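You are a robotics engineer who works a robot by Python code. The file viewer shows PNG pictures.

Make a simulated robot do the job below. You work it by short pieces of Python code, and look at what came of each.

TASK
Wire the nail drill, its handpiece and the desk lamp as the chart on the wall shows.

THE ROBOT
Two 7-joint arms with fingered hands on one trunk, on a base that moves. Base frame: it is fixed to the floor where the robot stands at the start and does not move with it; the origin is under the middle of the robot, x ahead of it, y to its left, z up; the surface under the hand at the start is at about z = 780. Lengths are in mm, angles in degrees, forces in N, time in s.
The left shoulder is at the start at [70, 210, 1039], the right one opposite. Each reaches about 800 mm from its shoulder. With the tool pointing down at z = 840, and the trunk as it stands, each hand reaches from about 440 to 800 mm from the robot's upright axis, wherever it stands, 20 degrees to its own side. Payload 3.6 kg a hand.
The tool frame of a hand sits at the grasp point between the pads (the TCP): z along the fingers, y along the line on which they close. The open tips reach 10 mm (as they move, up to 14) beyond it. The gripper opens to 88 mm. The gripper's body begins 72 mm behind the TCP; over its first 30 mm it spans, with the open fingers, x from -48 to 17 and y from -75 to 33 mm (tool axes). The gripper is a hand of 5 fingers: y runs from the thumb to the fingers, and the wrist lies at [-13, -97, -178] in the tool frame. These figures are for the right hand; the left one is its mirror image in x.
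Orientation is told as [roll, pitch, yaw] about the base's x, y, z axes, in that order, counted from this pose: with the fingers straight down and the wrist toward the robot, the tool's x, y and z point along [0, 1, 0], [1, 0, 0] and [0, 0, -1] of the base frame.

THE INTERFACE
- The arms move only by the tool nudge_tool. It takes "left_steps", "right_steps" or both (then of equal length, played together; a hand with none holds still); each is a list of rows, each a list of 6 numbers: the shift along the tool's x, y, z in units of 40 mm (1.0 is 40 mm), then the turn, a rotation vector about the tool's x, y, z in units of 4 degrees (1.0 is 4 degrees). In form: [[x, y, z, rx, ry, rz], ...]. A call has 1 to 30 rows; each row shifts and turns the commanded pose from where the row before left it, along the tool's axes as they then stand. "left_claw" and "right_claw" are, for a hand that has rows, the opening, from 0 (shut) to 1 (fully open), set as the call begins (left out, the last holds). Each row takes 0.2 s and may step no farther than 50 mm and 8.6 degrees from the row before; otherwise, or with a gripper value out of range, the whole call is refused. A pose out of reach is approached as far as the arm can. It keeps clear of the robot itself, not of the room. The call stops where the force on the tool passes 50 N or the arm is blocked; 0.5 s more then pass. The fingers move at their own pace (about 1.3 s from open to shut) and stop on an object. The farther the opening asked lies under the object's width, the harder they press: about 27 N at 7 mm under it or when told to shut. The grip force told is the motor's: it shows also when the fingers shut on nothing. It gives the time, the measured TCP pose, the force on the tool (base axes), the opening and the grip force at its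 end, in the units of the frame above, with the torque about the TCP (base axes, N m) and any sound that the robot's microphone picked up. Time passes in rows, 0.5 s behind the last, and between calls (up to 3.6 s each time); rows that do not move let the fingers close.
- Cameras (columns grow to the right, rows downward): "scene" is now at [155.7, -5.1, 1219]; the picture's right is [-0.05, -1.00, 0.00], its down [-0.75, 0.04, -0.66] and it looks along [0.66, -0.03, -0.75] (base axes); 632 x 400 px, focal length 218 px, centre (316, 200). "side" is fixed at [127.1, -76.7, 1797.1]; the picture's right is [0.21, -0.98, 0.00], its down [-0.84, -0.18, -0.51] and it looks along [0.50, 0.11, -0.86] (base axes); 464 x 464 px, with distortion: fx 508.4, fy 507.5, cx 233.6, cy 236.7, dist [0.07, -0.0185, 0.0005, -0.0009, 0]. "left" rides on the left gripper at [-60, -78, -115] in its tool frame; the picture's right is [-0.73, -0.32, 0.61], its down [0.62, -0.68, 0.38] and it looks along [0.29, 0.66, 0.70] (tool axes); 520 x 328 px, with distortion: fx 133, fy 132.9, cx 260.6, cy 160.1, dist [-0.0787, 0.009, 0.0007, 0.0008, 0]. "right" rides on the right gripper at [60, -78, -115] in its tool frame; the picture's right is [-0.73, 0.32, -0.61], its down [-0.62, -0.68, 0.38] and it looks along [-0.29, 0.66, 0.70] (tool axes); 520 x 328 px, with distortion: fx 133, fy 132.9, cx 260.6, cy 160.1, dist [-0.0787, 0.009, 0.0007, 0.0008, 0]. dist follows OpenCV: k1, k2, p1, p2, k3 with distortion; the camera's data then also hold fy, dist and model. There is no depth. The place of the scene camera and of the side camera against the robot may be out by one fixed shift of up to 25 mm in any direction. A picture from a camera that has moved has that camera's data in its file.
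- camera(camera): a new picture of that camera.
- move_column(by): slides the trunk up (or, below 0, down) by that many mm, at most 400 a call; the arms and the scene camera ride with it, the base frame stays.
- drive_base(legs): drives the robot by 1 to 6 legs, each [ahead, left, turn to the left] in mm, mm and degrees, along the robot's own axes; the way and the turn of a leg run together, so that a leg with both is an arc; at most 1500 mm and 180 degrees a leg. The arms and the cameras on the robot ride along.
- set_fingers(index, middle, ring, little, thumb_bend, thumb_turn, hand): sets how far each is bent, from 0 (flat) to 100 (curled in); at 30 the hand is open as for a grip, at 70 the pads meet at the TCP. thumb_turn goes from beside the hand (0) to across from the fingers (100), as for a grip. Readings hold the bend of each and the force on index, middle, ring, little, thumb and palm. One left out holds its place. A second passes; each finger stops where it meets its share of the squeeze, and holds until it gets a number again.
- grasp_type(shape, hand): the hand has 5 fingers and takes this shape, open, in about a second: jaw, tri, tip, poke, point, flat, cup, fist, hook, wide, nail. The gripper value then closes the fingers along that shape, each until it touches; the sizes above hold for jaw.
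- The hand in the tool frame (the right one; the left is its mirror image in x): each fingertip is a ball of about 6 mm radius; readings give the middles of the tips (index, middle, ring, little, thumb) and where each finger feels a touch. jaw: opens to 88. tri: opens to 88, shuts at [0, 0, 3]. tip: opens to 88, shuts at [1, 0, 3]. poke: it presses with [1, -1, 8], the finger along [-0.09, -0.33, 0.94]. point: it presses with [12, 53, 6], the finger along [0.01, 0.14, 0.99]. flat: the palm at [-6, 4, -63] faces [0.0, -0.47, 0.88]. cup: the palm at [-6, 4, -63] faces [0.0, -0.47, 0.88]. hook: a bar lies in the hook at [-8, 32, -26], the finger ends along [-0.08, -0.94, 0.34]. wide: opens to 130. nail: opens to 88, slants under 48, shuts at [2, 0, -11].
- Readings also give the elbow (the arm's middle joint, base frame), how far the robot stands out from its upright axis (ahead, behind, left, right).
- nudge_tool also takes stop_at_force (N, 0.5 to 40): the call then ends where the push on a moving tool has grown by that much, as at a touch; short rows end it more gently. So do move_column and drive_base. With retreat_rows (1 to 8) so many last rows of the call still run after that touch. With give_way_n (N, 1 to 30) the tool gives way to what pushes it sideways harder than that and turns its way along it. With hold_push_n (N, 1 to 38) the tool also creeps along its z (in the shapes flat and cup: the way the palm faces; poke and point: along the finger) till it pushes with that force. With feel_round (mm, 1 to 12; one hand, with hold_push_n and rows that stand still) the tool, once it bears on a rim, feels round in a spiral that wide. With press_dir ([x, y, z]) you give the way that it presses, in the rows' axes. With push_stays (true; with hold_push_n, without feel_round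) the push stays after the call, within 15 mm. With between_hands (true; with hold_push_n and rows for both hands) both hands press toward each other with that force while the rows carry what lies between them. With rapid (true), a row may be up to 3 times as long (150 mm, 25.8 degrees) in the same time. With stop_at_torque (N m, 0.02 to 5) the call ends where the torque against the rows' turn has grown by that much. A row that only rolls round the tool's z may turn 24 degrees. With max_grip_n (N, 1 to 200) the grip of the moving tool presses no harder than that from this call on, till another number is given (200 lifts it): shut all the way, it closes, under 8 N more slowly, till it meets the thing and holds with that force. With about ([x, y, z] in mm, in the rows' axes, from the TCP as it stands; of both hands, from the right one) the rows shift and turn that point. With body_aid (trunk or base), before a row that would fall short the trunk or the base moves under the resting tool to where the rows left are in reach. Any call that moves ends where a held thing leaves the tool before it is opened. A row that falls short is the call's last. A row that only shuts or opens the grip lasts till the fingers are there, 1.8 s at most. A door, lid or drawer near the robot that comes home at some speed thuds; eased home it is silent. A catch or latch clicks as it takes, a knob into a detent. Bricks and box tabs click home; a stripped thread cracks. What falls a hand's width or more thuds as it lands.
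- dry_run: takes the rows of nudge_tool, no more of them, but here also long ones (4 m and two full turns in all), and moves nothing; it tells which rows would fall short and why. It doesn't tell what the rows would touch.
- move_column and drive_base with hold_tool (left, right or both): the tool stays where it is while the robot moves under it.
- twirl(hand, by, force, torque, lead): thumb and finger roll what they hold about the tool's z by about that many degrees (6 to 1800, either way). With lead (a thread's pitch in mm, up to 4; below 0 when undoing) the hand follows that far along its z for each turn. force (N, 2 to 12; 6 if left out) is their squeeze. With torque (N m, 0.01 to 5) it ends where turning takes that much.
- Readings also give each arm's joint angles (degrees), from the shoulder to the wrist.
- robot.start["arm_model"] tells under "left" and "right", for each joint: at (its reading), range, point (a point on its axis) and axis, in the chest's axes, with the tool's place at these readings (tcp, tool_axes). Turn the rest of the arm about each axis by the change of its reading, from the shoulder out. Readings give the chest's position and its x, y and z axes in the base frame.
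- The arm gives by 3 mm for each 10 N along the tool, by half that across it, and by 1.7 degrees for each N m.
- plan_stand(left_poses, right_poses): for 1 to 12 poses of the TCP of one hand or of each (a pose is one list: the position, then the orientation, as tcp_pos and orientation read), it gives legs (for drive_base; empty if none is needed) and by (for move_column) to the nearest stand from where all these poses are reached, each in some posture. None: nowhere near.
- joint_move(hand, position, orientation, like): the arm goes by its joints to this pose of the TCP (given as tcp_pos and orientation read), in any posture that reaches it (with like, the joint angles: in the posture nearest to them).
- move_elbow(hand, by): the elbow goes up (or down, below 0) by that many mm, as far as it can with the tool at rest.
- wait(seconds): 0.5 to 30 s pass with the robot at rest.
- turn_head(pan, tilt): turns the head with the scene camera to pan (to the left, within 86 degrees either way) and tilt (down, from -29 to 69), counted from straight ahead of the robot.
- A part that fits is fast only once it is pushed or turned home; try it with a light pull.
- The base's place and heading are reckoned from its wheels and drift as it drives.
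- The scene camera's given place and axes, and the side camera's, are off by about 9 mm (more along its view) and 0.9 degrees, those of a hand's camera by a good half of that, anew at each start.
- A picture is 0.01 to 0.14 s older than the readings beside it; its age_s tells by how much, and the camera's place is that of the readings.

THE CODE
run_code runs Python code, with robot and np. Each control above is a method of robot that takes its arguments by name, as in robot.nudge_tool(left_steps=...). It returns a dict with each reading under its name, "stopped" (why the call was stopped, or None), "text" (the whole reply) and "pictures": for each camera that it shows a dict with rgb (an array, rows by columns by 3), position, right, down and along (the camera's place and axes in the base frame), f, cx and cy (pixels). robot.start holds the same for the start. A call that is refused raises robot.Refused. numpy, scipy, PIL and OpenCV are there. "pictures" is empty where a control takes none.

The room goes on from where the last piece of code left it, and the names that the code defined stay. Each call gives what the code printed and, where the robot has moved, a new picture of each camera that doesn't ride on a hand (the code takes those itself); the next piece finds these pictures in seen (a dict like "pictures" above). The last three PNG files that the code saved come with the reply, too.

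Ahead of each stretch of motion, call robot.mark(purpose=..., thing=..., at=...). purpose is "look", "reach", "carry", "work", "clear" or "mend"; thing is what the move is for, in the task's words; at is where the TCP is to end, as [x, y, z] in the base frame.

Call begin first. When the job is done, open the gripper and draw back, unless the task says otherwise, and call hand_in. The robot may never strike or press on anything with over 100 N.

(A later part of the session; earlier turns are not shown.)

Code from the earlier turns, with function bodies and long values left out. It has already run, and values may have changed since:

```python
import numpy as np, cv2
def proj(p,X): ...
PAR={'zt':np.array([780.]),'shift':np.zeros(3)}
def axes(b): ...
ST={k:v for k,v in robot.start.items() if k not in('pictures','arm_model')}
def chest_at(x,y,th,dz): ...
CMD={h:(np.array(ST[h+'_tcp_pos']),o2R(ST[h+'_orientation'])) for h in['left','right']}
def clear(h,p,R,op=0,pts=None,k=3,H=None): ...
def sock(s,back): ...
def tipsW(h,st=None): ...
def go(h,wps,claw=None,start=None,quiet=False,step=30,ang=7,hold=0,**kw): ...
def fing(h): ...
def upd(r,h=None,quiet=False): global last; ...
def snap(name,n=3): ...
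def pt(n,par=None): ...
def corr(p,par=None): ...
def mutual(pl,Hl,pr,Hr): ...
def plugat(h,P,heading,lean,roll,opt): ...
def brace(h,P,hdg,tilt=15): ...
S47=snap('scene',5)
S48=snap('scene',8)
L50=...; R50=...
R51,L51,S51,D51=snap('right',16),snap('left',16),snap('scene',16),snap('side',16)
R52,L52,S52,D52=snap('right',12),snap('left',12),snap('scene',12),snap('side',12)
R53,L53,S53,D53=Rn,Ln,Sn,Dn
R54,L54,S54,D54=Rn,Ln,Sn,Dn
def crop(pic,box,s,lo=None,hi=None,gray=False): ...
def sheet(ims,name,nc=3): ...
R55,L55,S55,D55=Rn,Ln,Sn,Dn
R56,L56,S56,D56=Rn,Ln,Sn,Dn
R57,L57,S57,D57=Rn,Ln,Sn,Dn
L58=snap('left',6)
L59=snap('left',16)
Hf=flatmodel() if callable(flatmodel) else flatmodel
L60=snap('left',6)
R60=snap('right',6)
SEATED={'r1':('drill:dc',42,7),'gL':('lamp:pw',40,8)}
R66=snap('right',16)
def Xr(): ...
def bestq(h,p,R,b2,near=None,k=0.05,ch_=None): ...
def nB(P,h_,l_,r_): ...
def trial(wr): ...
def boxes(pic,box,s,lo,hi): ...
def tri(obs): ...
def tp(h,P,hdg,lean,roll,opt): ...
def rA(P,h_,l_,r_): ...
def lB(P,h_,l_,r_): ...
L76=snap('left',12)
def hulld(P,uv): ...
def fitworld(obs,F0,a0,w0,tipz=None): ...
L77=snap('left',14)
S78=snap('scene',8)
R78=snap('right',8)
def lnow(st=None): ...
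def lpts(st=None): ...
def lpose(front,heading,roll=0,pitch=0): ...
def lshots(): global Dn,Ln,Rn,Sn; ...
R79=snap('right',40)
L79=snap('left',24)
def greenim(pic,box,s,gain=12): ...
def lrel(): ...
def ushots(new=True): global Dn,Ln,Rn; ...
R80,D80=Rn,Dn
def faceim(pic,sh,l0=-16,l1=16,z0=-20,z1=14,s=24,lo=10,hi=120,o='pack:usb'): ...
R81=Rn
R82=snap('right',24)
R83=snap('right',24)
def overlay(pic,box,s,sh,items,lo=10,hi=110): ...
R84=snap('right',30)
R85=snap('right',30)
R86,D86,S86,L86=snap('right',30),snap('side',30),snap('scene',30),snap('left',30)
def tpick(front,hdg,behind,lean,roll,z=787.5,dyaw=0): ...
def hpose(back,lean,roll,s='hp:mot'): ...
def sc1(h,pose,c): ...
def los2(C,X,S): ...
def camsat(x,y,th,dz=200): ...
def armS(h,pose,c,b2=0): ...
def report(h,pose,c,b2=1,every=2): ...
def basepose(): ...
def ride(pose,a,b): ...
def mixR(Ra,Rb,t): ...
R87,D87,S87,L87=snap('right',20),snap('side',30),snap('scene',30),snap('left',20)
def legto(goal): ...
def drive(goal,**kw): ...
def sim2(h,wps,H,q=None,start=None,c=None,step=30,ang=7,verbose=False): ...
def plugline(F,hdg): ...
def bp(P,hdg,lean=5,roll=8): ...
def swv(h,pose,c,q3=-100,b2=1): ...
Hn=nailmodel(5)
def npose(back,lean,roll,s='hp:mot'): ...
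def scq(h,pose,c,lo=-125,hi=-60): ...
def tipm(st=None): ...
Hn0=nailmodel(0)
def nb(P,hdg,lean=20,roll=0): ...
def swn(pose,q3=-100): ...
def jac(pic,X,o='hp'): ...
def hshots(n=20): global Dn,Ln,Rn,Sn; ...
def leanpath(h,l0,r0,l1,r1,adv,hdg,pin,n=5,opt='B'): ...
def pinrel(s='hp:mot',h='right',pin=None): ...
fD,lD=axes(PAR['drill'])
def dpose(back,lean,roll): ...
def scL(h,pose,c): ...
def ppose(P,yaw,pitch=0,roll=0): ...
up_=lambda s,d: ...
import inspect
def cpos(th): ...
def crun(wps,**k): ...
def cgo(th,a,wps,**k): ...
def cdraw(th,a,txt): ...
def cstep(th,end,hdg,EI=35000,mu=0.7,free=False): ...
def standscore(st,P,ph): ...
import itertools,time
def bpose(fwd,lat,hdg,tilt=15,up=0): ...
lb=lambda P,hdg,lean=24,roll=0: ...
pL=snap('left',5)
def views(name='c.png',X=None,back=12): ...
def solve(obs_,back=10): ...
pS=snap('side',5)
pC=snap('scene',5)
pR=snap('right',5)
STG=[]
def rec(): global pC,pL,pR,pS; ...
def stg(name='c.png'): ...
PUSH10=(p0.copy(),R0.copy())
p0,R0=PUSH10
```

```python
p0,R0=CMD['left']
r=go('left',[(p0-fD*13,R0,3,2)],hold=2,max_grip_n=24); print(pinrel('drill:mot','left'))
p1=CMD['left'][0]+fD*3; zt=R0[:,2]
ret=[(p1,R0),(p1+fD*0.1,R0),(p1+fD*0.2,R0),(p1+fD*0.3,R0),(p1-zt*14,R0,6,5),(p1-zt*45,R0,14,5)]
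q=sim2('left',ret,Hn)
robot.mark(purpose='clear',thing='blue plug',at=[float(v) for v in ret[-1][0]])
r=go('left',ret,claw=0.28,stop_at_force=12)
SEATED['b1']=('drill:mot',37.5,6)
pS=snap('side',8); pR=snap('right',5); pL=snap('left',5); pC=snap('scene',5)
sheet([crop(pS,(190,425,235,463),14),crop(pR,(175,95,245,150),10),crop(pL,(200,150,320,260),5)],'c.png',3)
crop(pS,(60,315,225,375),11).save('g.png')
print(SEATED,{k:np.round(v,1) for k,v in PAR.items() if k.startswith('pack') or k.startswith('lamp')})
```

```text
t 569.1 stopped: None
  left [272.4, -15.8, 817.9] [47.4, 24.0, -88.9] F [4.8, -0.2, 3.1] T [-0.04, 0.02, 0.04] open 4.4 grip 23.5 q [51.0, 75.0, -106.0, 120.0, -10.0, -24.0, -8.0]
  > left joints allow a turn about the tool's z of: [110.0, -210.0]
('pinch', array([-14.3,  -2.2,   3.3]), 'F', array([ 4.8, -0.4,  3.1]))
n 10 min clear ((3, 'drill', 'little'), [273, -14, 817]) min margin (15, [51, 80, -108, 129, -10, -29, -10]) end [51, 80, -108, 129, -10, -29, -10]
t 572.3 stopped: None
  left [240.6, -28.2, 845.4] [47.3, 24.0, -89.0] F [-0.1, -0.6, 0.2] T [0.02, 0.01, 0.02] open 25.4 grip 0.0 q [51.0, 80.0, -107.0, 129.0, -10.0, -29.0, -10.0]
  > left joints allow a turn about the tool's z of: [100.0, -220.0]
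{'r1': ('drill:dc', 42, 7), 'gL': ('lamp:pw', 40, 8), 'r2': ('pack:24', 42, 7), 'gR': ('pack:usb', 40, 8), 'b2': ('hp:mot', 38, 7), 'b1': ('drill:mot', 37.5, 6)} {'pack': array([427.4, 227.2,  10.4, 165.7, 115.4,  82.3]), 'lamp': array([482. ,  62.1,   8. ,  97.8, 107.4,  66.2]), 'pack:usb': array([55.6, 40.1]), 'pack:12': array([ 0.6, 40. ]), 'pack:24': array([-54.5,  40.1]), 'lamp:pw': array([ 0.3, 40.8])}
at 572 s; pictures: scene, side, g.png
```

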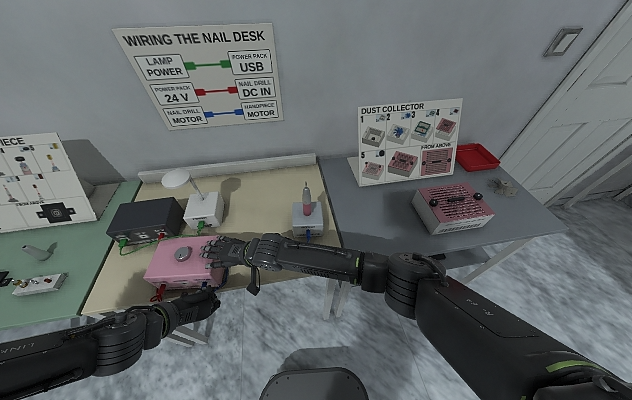

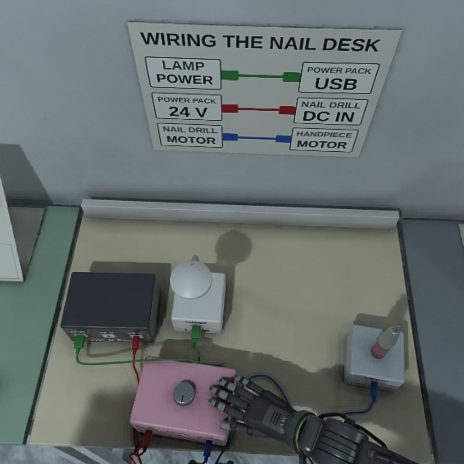

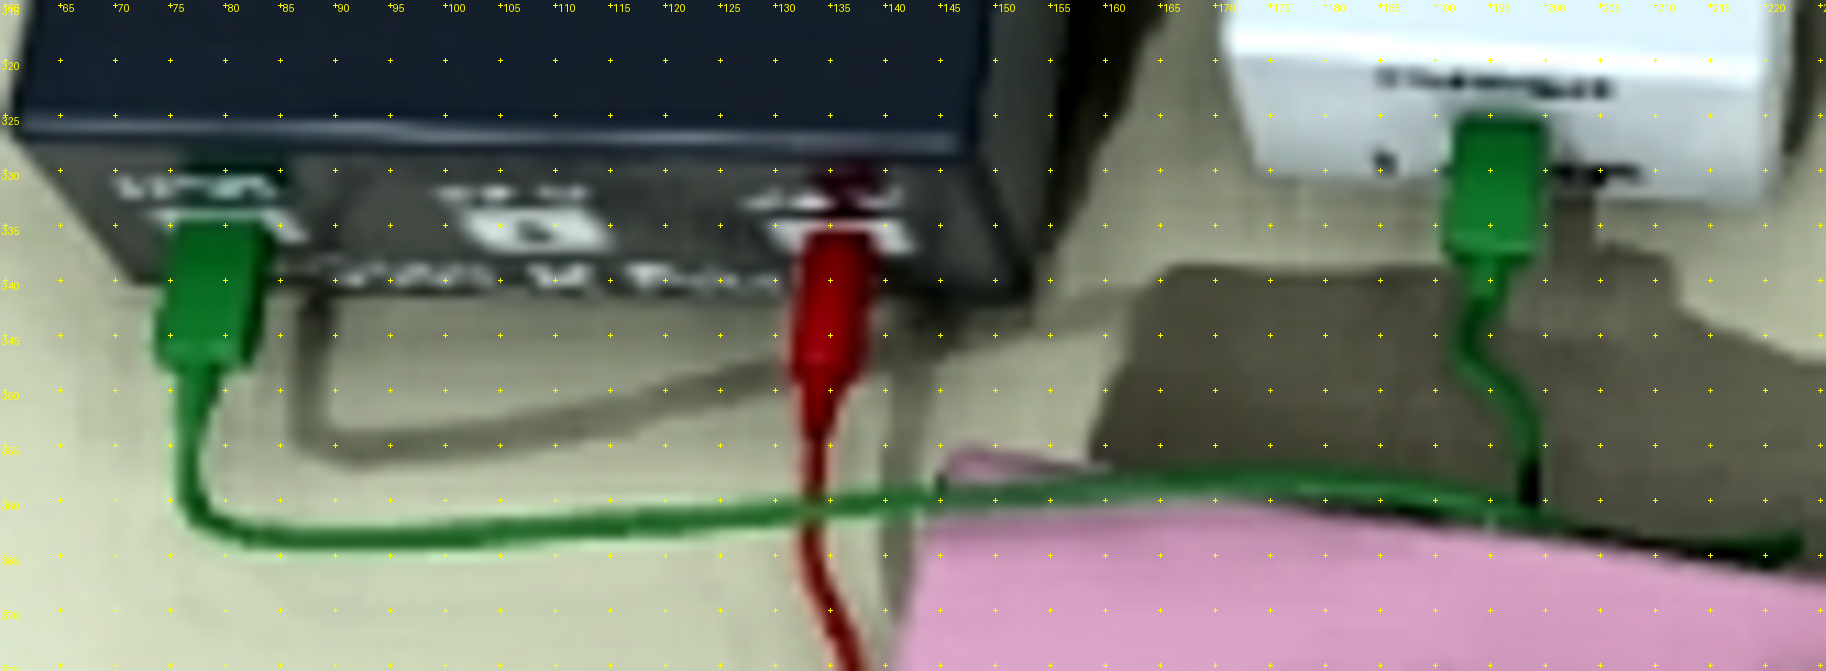

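```python
found={}
def scan(name,v,d=0):
    if isinstance(v,dict) and 'rgb' in v and 'st' in v: found.setdefault(id(v),(v['st'].get('time'),name,v))
    elif isinstance(v,dict) and d<2 and len(v)<200:
        for k,x in v.items(): scan(name+'[%r]'%(k,),x,d+1)
    elif isinstance(v,(list,tuple)) and d<2 and len(v)<60:
        for k,x in enumerate(v): scan(name+'[%d]'%k,x,d+1)
for k,v in list(globals().items()):
    if k not in('found','__builtins__'): scan(k,v)
L_=sorted(found.values(),key=lambda t:t[0] or 0); byt={}
for t,n,v in L_: byt.setdefault(t,[]).append((n,v))
for t,vs in byt.items():
    if t and 150<t<470:
        s=vs[0][1]['st']; print(t,[n for n,v in vs][:4],'L',np.round(s['left_tcp_pos']).astype(int).tolist(),s['left_contact_force'],'R',np.round(s['right_tcp_pos']).astype(int).tolist(),s['right_contact_force'],s.get('heard'))
```

```text
156.8 ['S47', 'L47', 'R47'] L [492, 179, 856] [-0.1, -1.8, -0.3] R [558, -150, 916] [0.0, 0.1, -0.1] snap
162.8 ['R48', 'L48', 'S48'] L [492, 179, 856] [0.0, 0.5, 0.0] R [556, -160, 820] [-0.4, -0.9, -0.2] snap
169.0 ['R49'] L [493, 180, 857] [-1.2, -0.5, 0.6] R [552, -159, 790] [1.4, 1.6, 3.0] snap
176.6 ['R50', 'L50', 'S50', 'D50'] L [498, 167, 827] [-1.0, 4.6, 18.3] R [457, 22, 834] [0.2, 0.3, -0.3] snap
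185.8 ['R51', 'L51', 'S51', 'D51'] L [499, 167, 830] [-0.6, 1.1, 17.8] R [460, 58, 821] [-3.7, -1.0, -1.2] snap
187.6 ['R52', 'L52', 'S52', 'D52'] L [498, 166, 830] [0.0, 1.2, 17.6] R [457, 60, 824] [0.7, 0.4, -1.0] snap
188.7 ['R53', 'L53', 'S53', 'D53'] L [498, 166, 829] [0.0, 0.6, 18.7] R [456, 58, 821] [0.7, 0.3, 1.1] snap
190.6 ['R54', 'L54', 'S54', 'D54'] L [498, 166, 830] [-0.3, 0.1, 18.8] R [459, 59, 821] [-2.0, -0.1, 1.6] snap
192.9 ['R55', 'L55', 'S55', 'D55'] L [498, 166, 830] [1.0, 0.0, 18.9] R [461, 59, 823] [-3.8, -0.8, 1.5] snap
195.2 ['R56', 'L56', 'S56', 'D56'] L [499, 166, 831] [1.5, 0.4, 17.7] R [464, 58, 822] [-8.5, -1.4, 1.8] snap
197.2 ['R57', 'L57', 'S57', 'D57'] L [497, 166, 832] [2.5, -0.5, 17.1] R [468, 60, 823] [-13.4, -1.9, 2.2] snap
199.5 ['L58'] L [499, 166, 831] [0.2, 0.2, 19.1] R [465, 60, 824] [0.0, 1.3, 3.6] snap
201.4 ['L59', 'D59', 'S59', 'R59'] L [498, 166, 830] [0.9, 1.3, 18.7] R [464, 60, 825] [0.8, 0.8, 1.9] snap
208.1 ['D60', 'S60', 'L60', 'R60'] L [498, 166, 831] [0.0, -0.7, 19.0] R [479, -31, 876] [0.6, -0.6, -0.3] snap
215.5 ['R61', 'L61', 'D61', 'S61'] L [441, 329, 856] [0.8, -0.2, -0.5] R [579, -63, 798] [0.5, -0.1, 0.0] snap
219.8 ['R62'] L [441, 329, 856] [-0.1, -0.4, -0.4] R [580, -62, 780] [-0.4, -0.4, 3.2] snap
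221.8 ['R63'] L [441, 329, 856] [0.2, -1.3, -0.1] R [555, -70, 807] [-0.1, 0.3, -0.3] snap
227.9 ['R64', 'D64', 'S64', 'L64'] L [441, 329, 856] [-1.3, 0.9, 0.6] R [265, 186, 862] [-0.3, -0.5, -0.1] snap
230.8 ['R65', 'D65', 'S65'] L [441, 329, 856] [-0.9, -0.5, -1.1] R [184, 223, 799] [0.6, 0.3, -0.5] snap
240.3 ['R66', 'L66', 'D66', 'S66'] L [440, 328, 844] [-1.9, 3.9, 17.6] R [404, 170, 814] [0.1, 0.7, 0.2] snap
242.8 ['R67', 'L67', 'D67', 'S67'] L [440, 327, 845] [-1.6, 1.6, 18.0] R [417, 172, 812] [-0.3, 0.2, -0.5] snap
244.8 ['R68', 'L68', 'D68', 'S68'] L [440, 327, 845] [-0.8, 3.3, 16.8] R [414, 170, 818] [-0.2, -0.2, -0.9] snap
247.1 ['R69', 'L69', 'D69', 'S69'] L [440, 327, 845] [-0.8, 2.3, 17.3] R [421, 174, 819] [-2.1, -1.1, 0.5] snap
250.8 ['R70', 'L70', 'D70', 'S70'] L [440, 327, 846] [1.4, 1.0, 16.9] R [431, 175, 818] [-8.8, -1.6, -0.8] snap
253.2 ['R71', 'L71', 'D71', 'S71'] L [440, 326, 845] [0.8, 2.0, 16.5] R [437, 176, 819] [-14.8, -4.0, -4.1] snap
255.6 ['D72', 'S72'] L [441, 327, 845] [-1.8, 1.7, 17.7] R [433, 172, 818] [4.7, -0.8, -0.1] snap
268.5 ['R73', 'D73', 'S73', 'L73'] L [441, 327, 846] [0.2, 1.9, 17.4] R [544, -197, 813] [0.2, -0.6, 0.4] snap
274.5 ['R74', 'S74'] L [441, 327, 846] [-0.2, 1.0, 17.4] R [548, -194, 790] [-0.1, 0.5, 3.6] snap
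280.5 ['ob[0][0]', 'ob[1][0]', 'D75', 'S75'] L [442, 326, 846] [0.7, -0.2, 16.1] R [388, 269, 879] [-1.0, -0.6, 0.5] snap
287.9 ['L76', 'R76', 'D76', 'S76'] L [388, 222, 820] [-0.3, 0.1, -0.2] R [335, -12, 893] [0.1, 0.9, -0.2] snap
292.4 ['L77', 'D77', 'R77'] L [388, 218, 796] [0.5, 0.5, 0.0] R [335, -12, 893] [0.3, 1.0, 0.3] snap
297.9 ['D78', 'S78', 'R78', 'L78'] L [388, 218, 796] [0.5, -0.4, 0.1] R [436, -23, 882] [1.1, -0.6, -0.1] snap
310.0 ['R79', 'L79', 'D79', 'S79'] L [372, 276, 824] [0.0, -0.3, 0.6] R [428, 156, 845] [-2.7, -5.1, 17.1] snap
319.8 ['R80', 'D80'] L [386, 276, 827] [-2.3, -0.8, -0.3] R [428, 157, 847] [0.4, -1.0, 16.7] snap
321.8 ['R81', 'L81'] L [390, 278, 827] [-6.9, -3.6, 0.4] R [428, 157, 847] [0.8, 0.4, 16.3] snap
324.2 ['R82', 'D82'] L [398, 278, 828] [-15.1, -2.8, -1.8] R [428, 157, 847] [1.6, 0.9, 17.0] snap
326.2 ['R83', 'D83', 'L83', 'S83'] L [400, 279, 828] [-15.2, -2.5, -1.9] R [428, 158, 847] [1.3, 0.4, 16.9] snap
328.6 ['R84', 'L84'] L [404, 281, 826] [-19.0, -0.8, -1.0] R [428, 158, 847] [1.5, 0.7, 17.3] snap
331.2 ['R85', 'L85'] L [400, 279, 824] [5.3, 2.7, -0.8] R [429, 158, 846] [-0.5, -0.6, 18.0] snap
333.4 ['R86', 'D86', 'S86', 'L86'] L [346, 295, 888] [-0.4, -1.0, 0.5] R [428, 158, 846] [-0.3, -0.4, 16.4] snap
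338.2 ['R87', 'D87', 'S87', 'L87'] L [345, 386, 927] [0.0, 1.0, 0.5] R [426, -40, 916] [0.0, 0.0, -0.3] snap
402.8 ['S88', 'R88', 'D88'] L [334, 260, 926] [0.0, 0.7, -0.2] R [535, -126, 915] [0.2, -0.1, 0.3] snap
424.3 ['R89', 'D89', 'S89'] L [334, 262, 925] [-0.8, -0.3, 0.0] R [695, 44, 814] [-0.1, -0.4, 0.0] snap
426.6 ['R90', 'D90'] L [334, 262, 925] [0.2, 1.7, 0.6] R [693, 43, 793] [-0.3, 0.9, 2.0] snap
429.6 ['R91'] L [334, 262, 926] [0.3, 0.1, 0.3] R [693, 43, 793] [-0.1, -1.3, 2.6] snap
431.3 ['R92', 'D92', 'S92'] L [334, 261, 926] [-0.2, 0.2, 0.2] R [693, -2, 817] [-0.2, -1.0, -0.6] snap
433.7 ['R93', 'D93', 'S93', 'D94'] L [334, 259, 927] [-0.5, 0.2, 0.2] R [613, -156, 857] [0.3, -0.5, -0.3] thud
439.8 ['S95', 'R95', 'D95'] L [384, 105, 926] [0.3, -0.1, -0.2] R [612, -164, 857] [1.0, 0.2, -0.1] thud
442.2 ['R96', 'D96', 'S96'] L [384, 105, 926] [0.0, 0.4, 0.1] R [568, -138, 800] [-0.5, 0.3, -0.7] thud
447.0 ['R97'] L [383, 105, 926] [-0.9, -0.7, 0.4] R [567, -137, 777] [0.1, -1.4, 3.7] thud
448.6 ['R98', 'D98', 'S98', 'L98'] L [384, 105, 926] [0.1, 0.5, -1.2] R [567, -138, 802] [0.0, 0.0, -0.9] thud
452.9 ['R99', 'D99', 'S99', 'L99'] L [384, 106, 925] [-0.4, 0.1, 0.9] R [406, -202, 811] [-0.1, -0.6, 0.0] thud
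457.9 ['pic', 'R100', 'D100', 'S100'] L [468, -184, 833] [-0.3, -1.3, 0.2] R [385, -301, 812] [0.2, 1.1, 0.7] thud
460.4 ['R101', 'L101', 'D101'] L [468, -186, 815] [-3.9, 2.3, 18.9] R [382, -299, 812] [0.0, -0.5, -0.3] thud
463.1 ['Sn'] L [469, -187, 818] [-3.3, -0.6, 21.3] R [397, -297, 812] [0.3, -0.7, 0.0] thud
at 572 s; pictures: none, as the robot has not moved
```

```python
def cr(p_,s,w,k,back=10,lo=0,hi=150):
    m=proj(corr(p_),[sock(s,back)])[0].astype(int); return crop(p_,(m[0]-w,m[1]-w,m[0]+w,m[1]+w),k,lo,hi)
sheet([cr(p_,'pack:usb',22,10,12,0,130) for p_ in(R80,R81,R82,R83,R84,R85,R86,R87)],'a.png',4)
sheet([cr(p_,'lamp:pw',22,10,12,0,200) for p_ in(L54,L55,L56,L57,L58,L59,L60,R60)],'b.png',4)
sheet([cr(p_,'pack:usb',30,10,12,0,130) for p_ in(L86,L87)]+[cr(p_,'pack:usb',15,20,12,0,160) for p_ in(D86,D87,S86,S87)],'c.png',3)
```

```text
at 572 s; pictures: a.png, b.png, c.png
```

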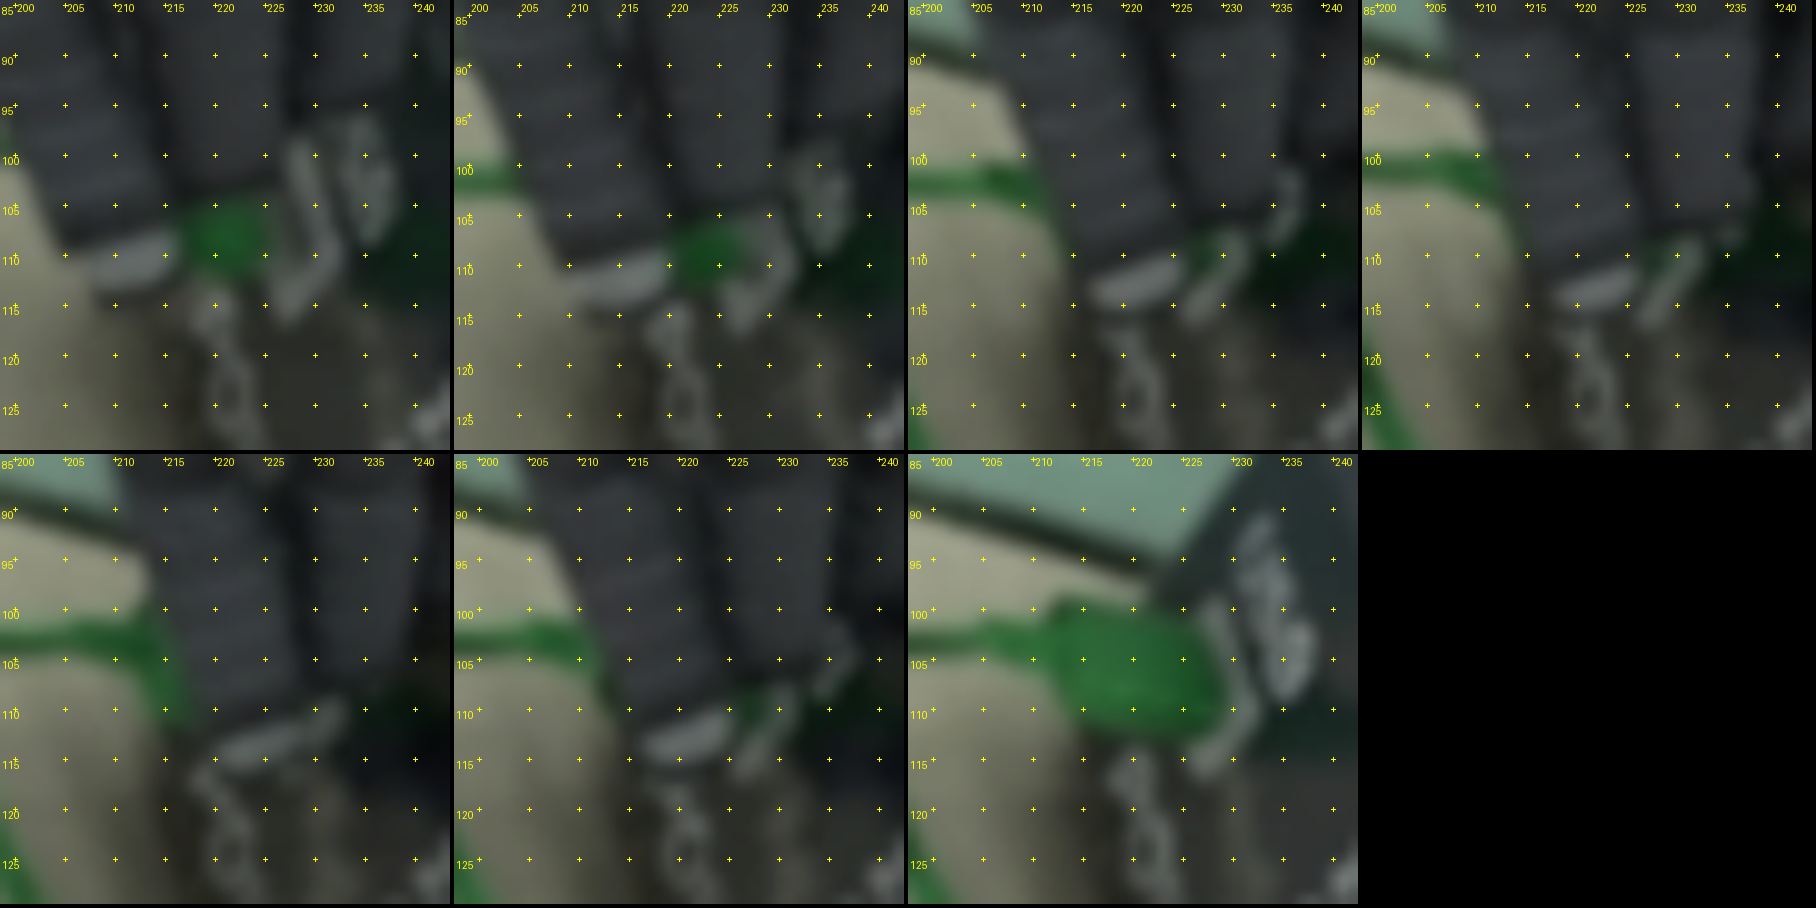

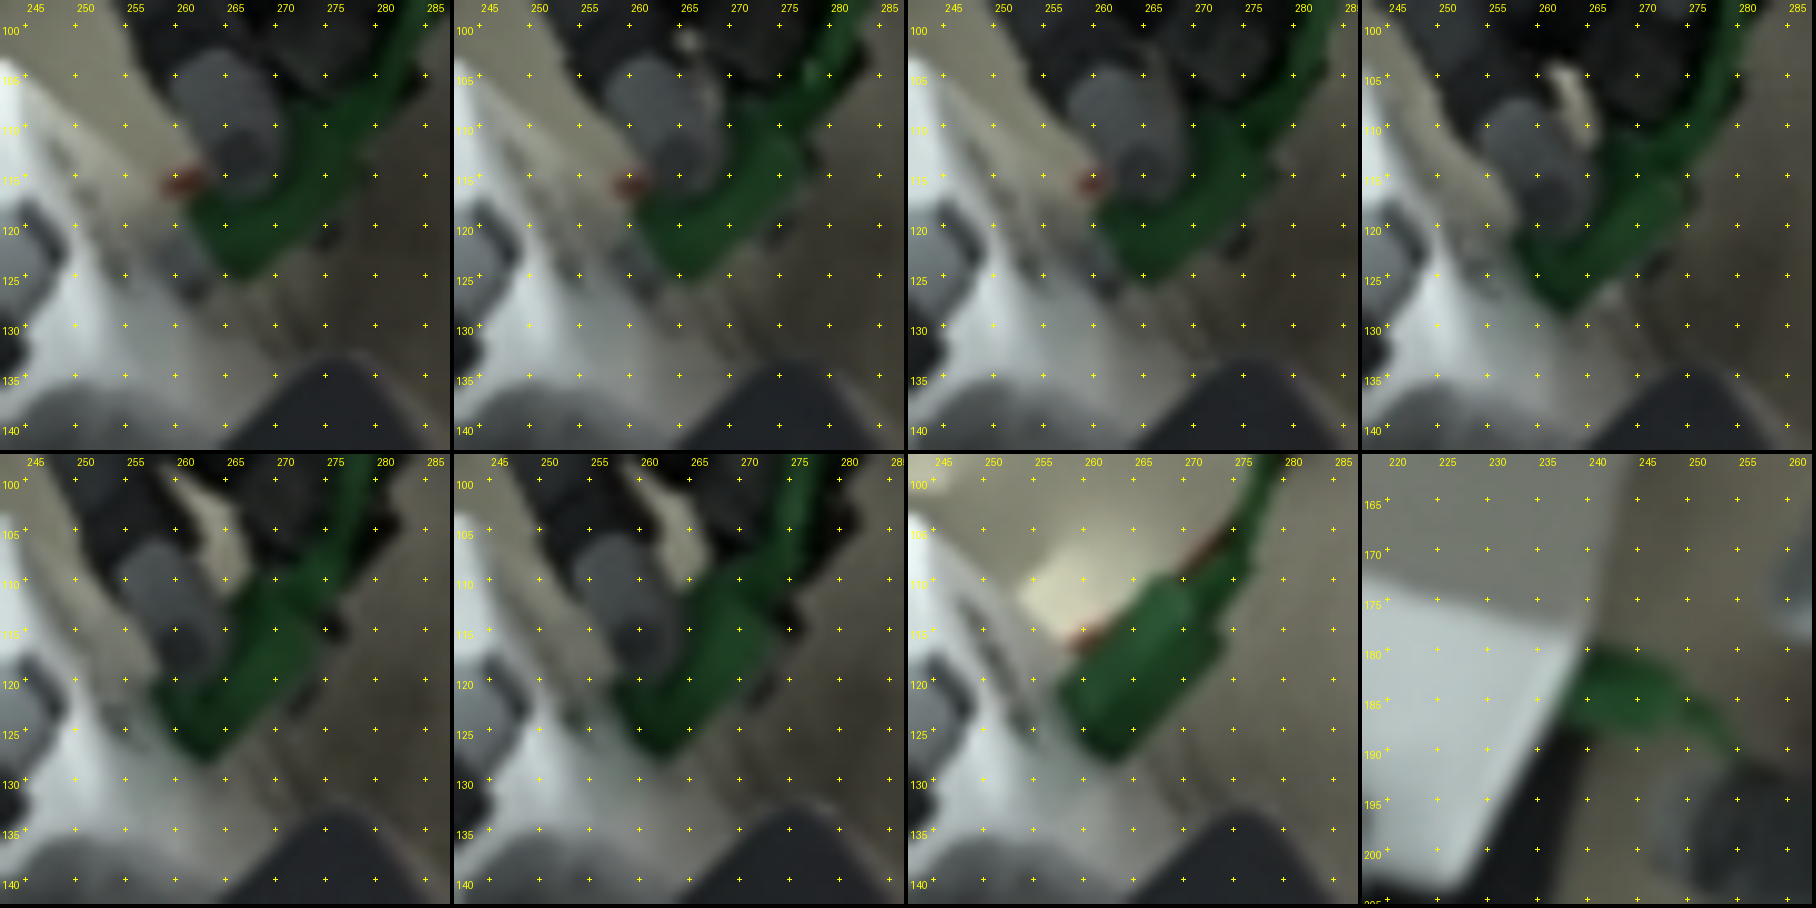

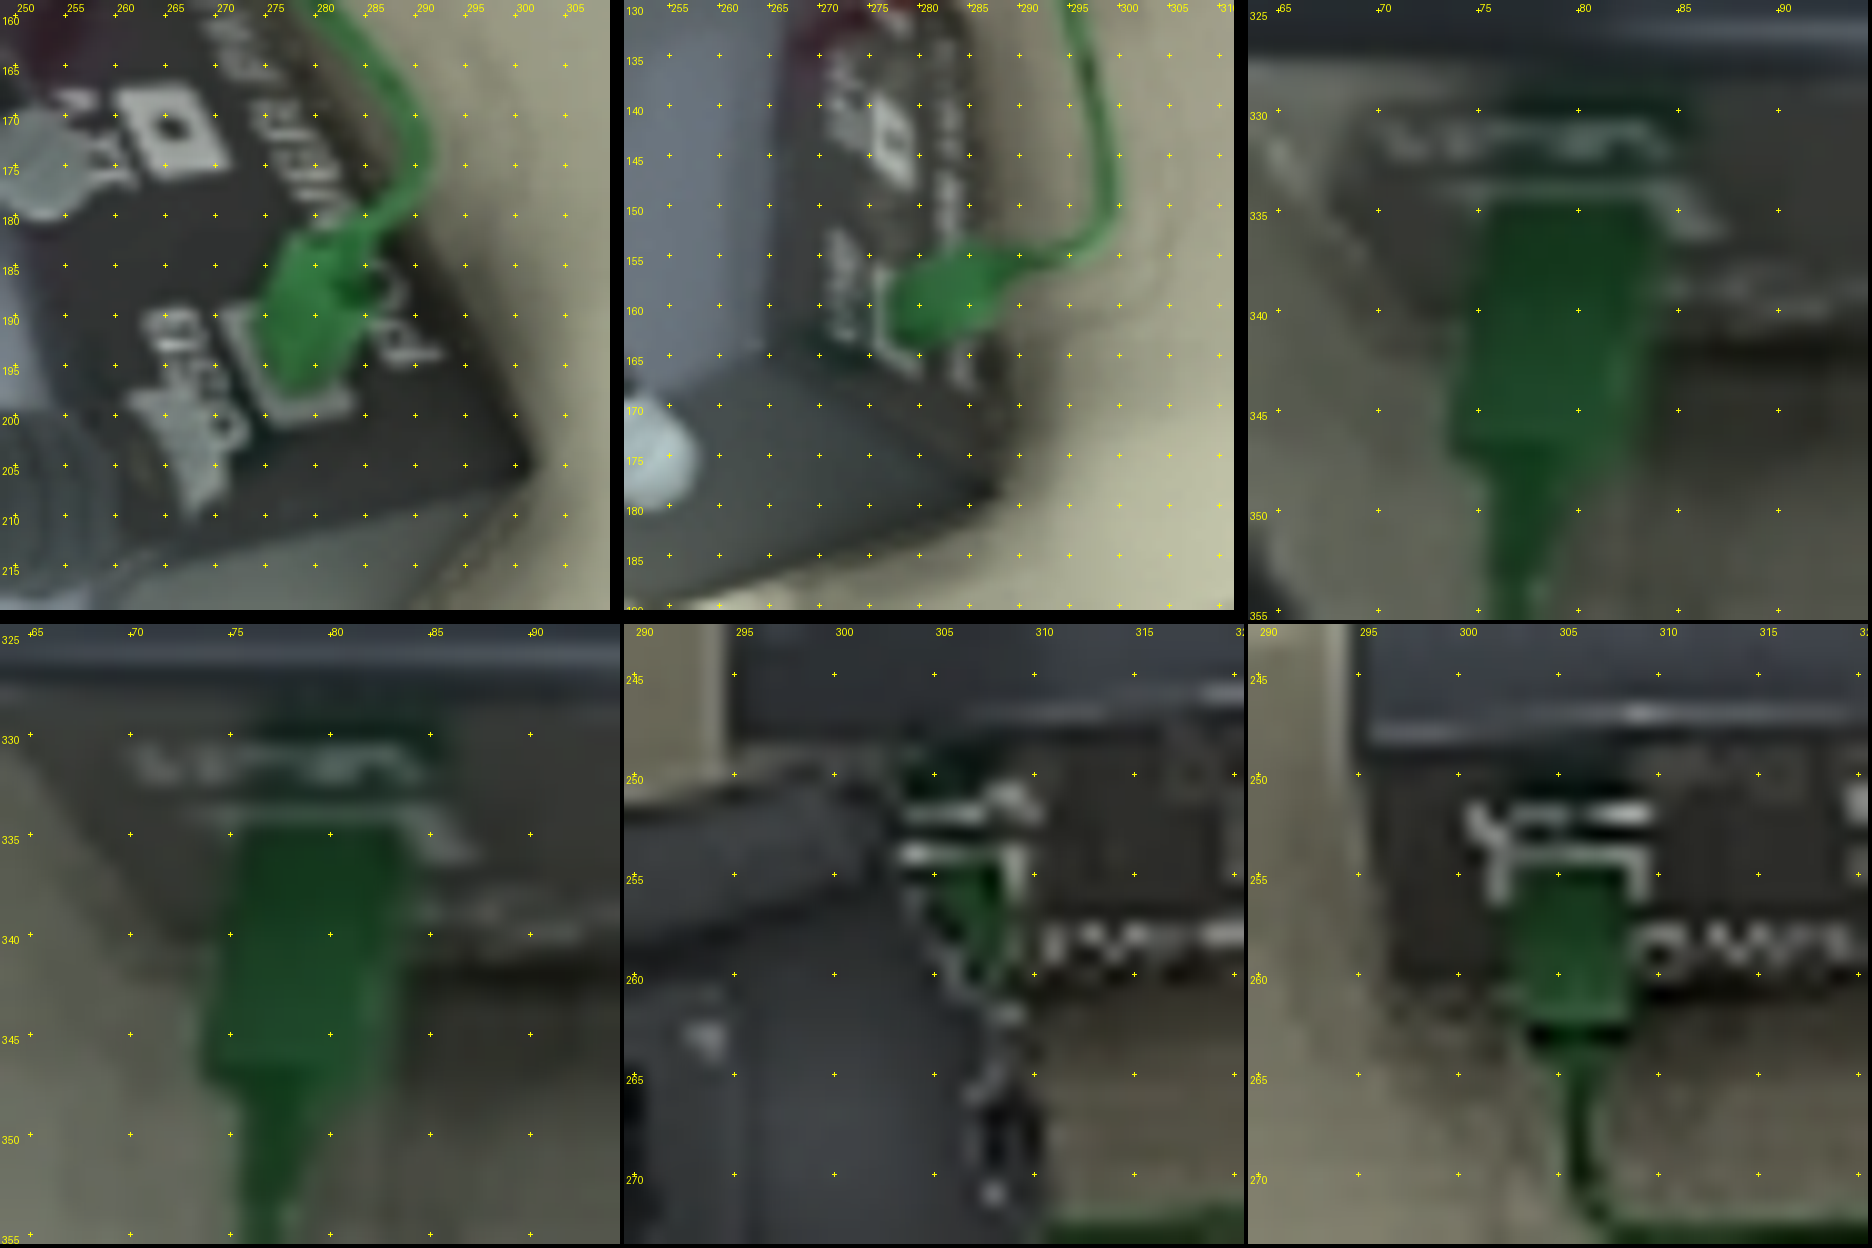

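```python
for p_ in (R79,R80,R81,R82,R83,R84,R85,R86):
    s=p_['st']; print(s['time'],s['left_tcp_pos'],s['left_orientation'],s['left_contact_force'],s['left_ft_torque'],'op',s['left_opening'],s['left_gripper_force'],s['left_shape'],s['left_finger forces'],s['left_touch'][0],s['left_touch'][4],(s['stopped'] or '')[:30])
s=R84['st']; print(s['robot x, y, heading'],s.get('trunk raised by',None),s['left_joint angles'],s['right_joint angles'],s['right_tcp_pos'],s['right_orientation'],[k for k in s if 'trunk' in k or 'chest' in k],R84['stand'],{k:v.round(1) for k,v in PAR.items() if k.startswith('stand')})
ims=[cr(p_,'pack:usb',20,11,5,0,170) for p_ in(R79,L79,L76,L77,R78,R66,S78,S47)]
sheet(ims,'a.png',4)
sheet([cr(p_,'lamp:pw',20,11,5,0,220) for p_ in(R50,R51,L50,L51,L52,L53,S47,S48)],'b.png',4)
```

```text
310.0 [372.1, 276.1, 823.7] [33.1, 0.0, -79.4] [0.0, -0.3, 0.6] [0.01, 0.01, 0.0] op 11.1 16.0 tip [16.1, 0.0, 0.0, 0.1, 15.9, 0.0] [-1.2, 8.0, 3.0] [-1.4, -9.1, 2.5] 
319.8 [386.5, 275.8, 827.0] [33.1, -0.1, -79.5] [-2.3, -0.8, -0.3] [0.02, 0.02, 0.02] op 11.8 16.4 tip [16.3, 0.0, 0.0, 0.1, 16.0, 0.1] [-2.5, 7.7, 2.5] [-1.6, -9.3, 1.9] stopped in row 4 (left hand): 
321.8 [390.4, 278.0, 826.7] [32.8, 0.0, -79.7] [-6.9, -3.6, 0.4] [-0.01, -0.02, 0.0] op 11.4 15.8 tip [17.0, 0.0, 0.1, 0.0, 15.6, 0.0] [-2.0, 8.0, 3.3] [-3.3, -7.9, 2.8] 
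324.2 [397.5, 278.1, 827.9] [32.5, 0.0, -79.8] [-15.1, -2.8, -1.8] [0.05, 0.09, -0.01] op 11.8 16.2 tip [17.6, 0.0, 0.0, 0.0, 18.8, 0.0] [-0.9, 8.1, 3.6] [-5.3, -9.0, 3.1] 
326.2 [399.8, 278.8, 827.8] [32.6, 0.1, -79.6] [-15.2, -2.5, -1.9] [-0.02, 0.06, 0.05] op 12.1 16.4 tip [16.3, 0.1, 0.0, 0.0, 17.1, 0.0] [-2.2, 6.1, 2.2] [-0.5, -10.3, 2.5] 
328.6 [403.6, 281.1, 826.2] [32.5, 0.0, -79.7] [-19.0, -0.8, -1.0] [0.06, 0.07, -0.06] op 11.0 26.8 tip [27.3, 0.0, 0.0, 0.1, 30.2, 0.1] [-2.2, 7.9, 3.2] [-5.0, -9.6, 2.4] 
331.2 [399.8, 279.4, 824.5] [33.3, 0.1, -79.4] [5.3, 2.7, -0.8] [-0.02, -0.03, -0.01] op 9.6 27.9 tip [24.5, 0.0, 0.0, 0.1, 25.6, 0.1] [-0.5, 8.6, 3.3] [-2.8, -9.1, 2.1] 
333.4 [346.5, 295.4, 888.1] [32.9, 0.0, -79.6] [-0.4, -1.0, 0.5] [-0.02, 0.02, -0.01] op 25.6 0.0 tip [0.1, 0.0, 0.0, 0.1, 0.0, 0.1] [-0.5, 8.6, 3.3] [-2.8, -9.1, 2.1] 
[-34.0, 195.3, 10.5] None [78.8, 26.4, -127.7, 106.3, -2.4, -29.2, 44.1] [70.6, 51.2, -110.1, 114.3, 24.1, -35.8, 53.9] [428.2, 158.4, 846.6] [-3.8, -2.9, 52.9] ['trunk travel left (down, up)', 'chest position', 'chest axes'] 2 {'stand0': array([ 0.7, -1. , -0.3]), 'stand1': array([ 1.2, -1.1, -0.2]), 'stand2': array([-2.8, -3.1, -0.2]), 'stand3': array([-1.8, -4.6, -0.2])}
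at 572 s; pictures: a.png, b.png
```

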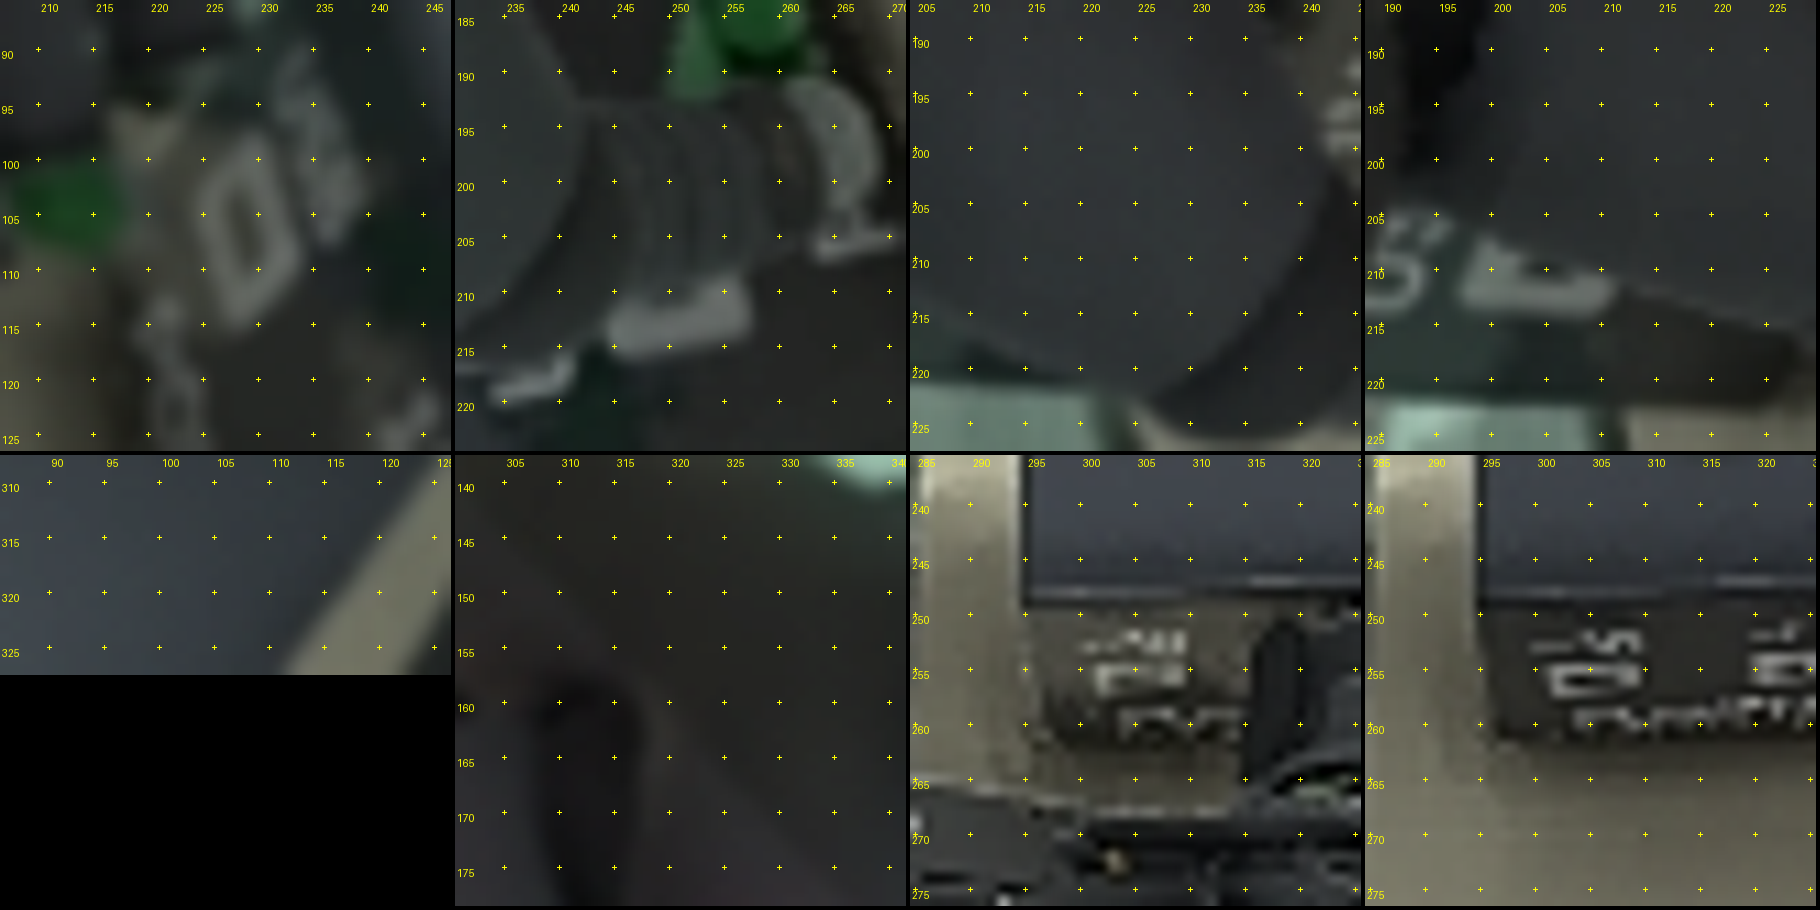

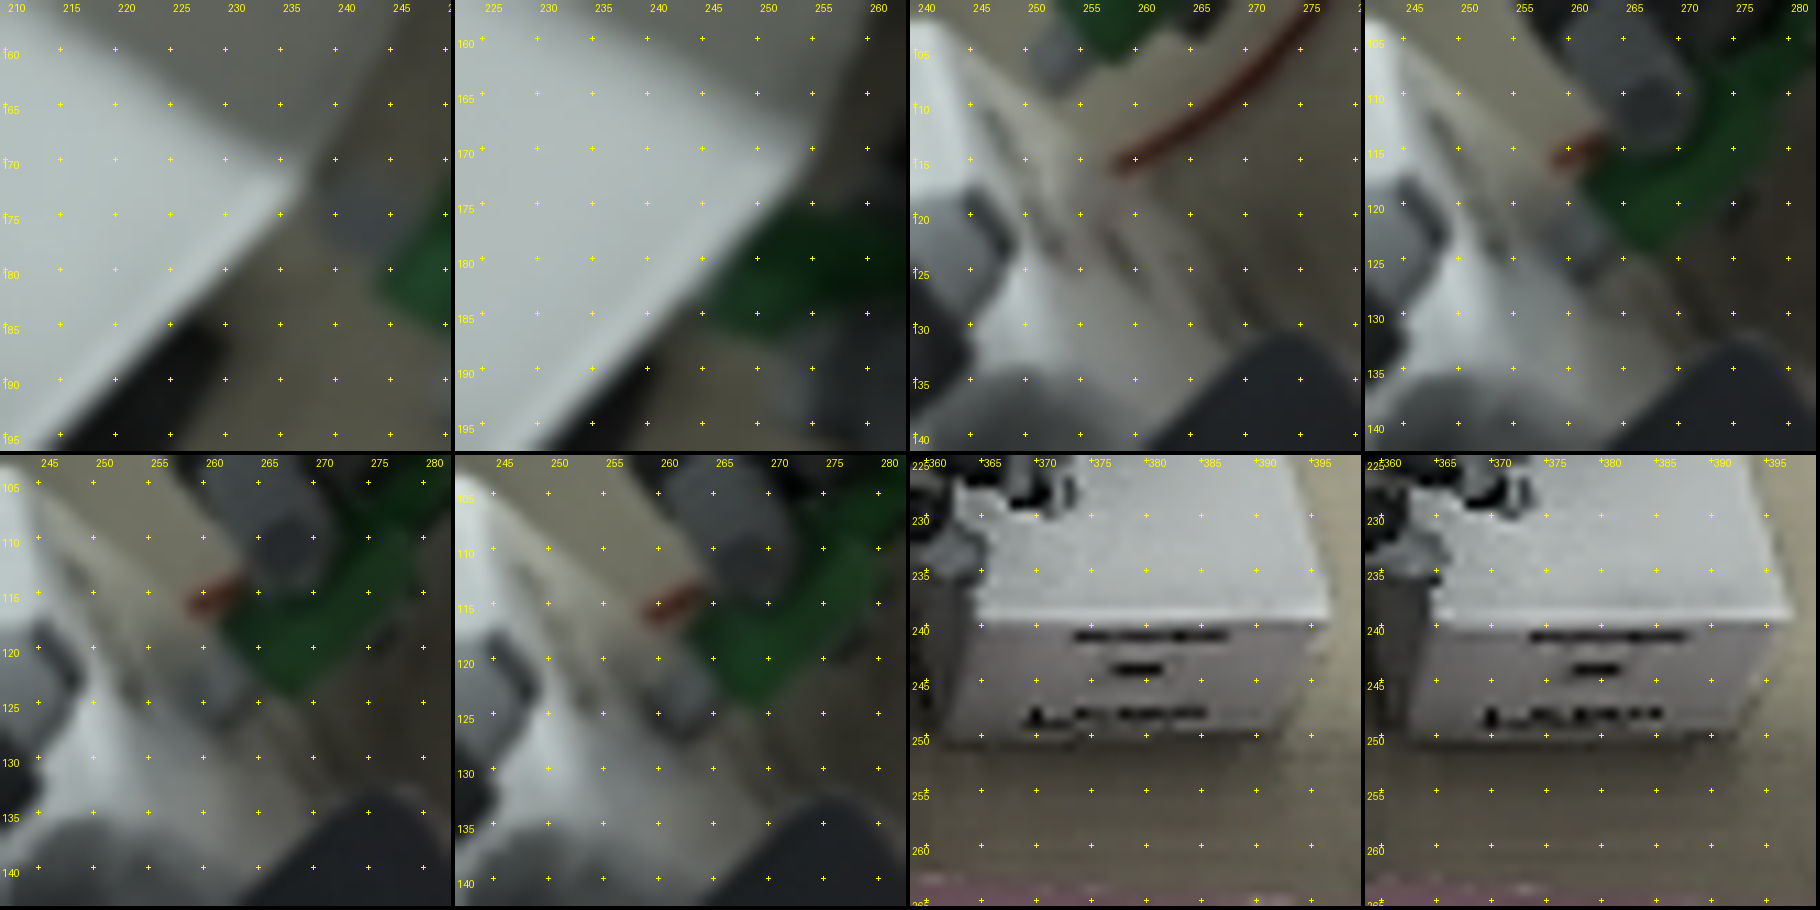

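```python
yP=PAR['pack'][2]; fP,lP=axes(PAR['pack']); oP=np.r_[PAR['pack'][:2],780.2]; Su=pt('pack:usb'); print(Su.round(1),yP,[pt('pack.t'+k).round().tolist() for k in('FL','FR','BR','BL')])
def upose(back,lean,roll): return plugat('left',sock('pack:usb',back),yP,lean,roll,'B')
def pbr(fwd,lat,hdg,tilt=20,up=0): return brace('right',np.r_[(oP+fP*fwd+lP*lat)[:2],862.5+6+up],hdg,tilt)
T=tipsW('right',R84['st']) if 'st' in inspect.signature(tipsW).parameters else None; print(None if T is None else np.round([[(t-oP)@fP,(t-oP)@lP,t[2]] for t in T]))
res=[]
for x,y,th in itertools.product((-100,-60,-20),(-100,-40,20,80,140),(0,10,20,30)):
    c_=chest_at(x,y,th,202); m=min(scL('left',p_,c_) for p_ in (upose(31,42,18),upose(60,42,18)))
    if m>15:
        b=max((scq('right',pbr(58,-5,hdg,22),c_,-130,-40),hdg) for hdg in(50,60,70)); res.append((min(m,b[0]),m,b,(x,y,th)))
for r_ in sorted([r_ for r_ in res if r_[0]>14],key=lambda r:r[3][1])[:16]: print(r_)
for hdg in(50,60,70): print(hdg,clear('right',*pbr(58,-5,hdg,22),0,None,3,Hf),mutual(upose(31,42,18),Hn0,pbr(58,-5,hdg,22),Hf))
print(ST['stands out'],clear('left',*upose(31,42,18),0,None,3,Hn0))
```

```text
[415.2 281.4 820.4] 10.388281077559718 [[412.0, 309.0, 863.0], [442.0, 146.0, 863.0], [556.0, 166.0, 863.0], [526.0, 330.0, 863.0]]
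[[ 39.  -6. 871.]
 [ 59. -14. 868.]
 [ 65. -32. 872.]
 [ 64. -57. 883.]
 [ -2. -10. 887.]]
(17, 50, (17, 60), (-100, -100, 10))
(31, 57, (31, 60), (-100, -100, 20))
(37, 50, (37, 50), (-100, -100, 30))
(21, 42, (21, 60), (-60, -100, 10))
(32, 49, (32, 50), (-60, -100, 20))
(33, 54, (33, 50), (-60, -100, 30))
(23, 36, (23, 60), (-20, -100, 10))
(30, 42, (30, 50), (-20, -100, 20))
(28, 50, (28, 50), (-20, -100, 30))
(30, 44, (30, 60), (-100, -40, 10))
(40, 52, (40, 50), (-100, -40, 20))
(38, 48, (38, 50), (-100, -40, 30))
(19, 31, (19, 60), (-60, -40, 0))
(31, 37, (31, 60), (-60, -40, 10))
(35, 44, (35, 50), (-60, -40, 20))
(31, 52, (31, 50), (-60, -40, 30))
50 [(0, 'pack', 'middle'), (43, 'drill', 'thumb'), (50, 'head', 'flange')] (25, 'little', 'thumb')
60 [(0, 'pack', 'middle'), (22, 'head', 'wrist'), (42, 'drill', 'thumb')] (33, 'little', 'thumb')
70 [(-7, 'head', 'wrist'), (0, 'pack', 'middle'), (45, 'drill', 'thumb')] (42, 'little', 'thumb')
[507.0, 267.0, 576.0, 267.0] [(-2, 'gR', 'thumb'), (15, 'pack', 'little'), (55, 'r2', 'index')]
at 572 s; pictures: none, as the robot has not moved
```

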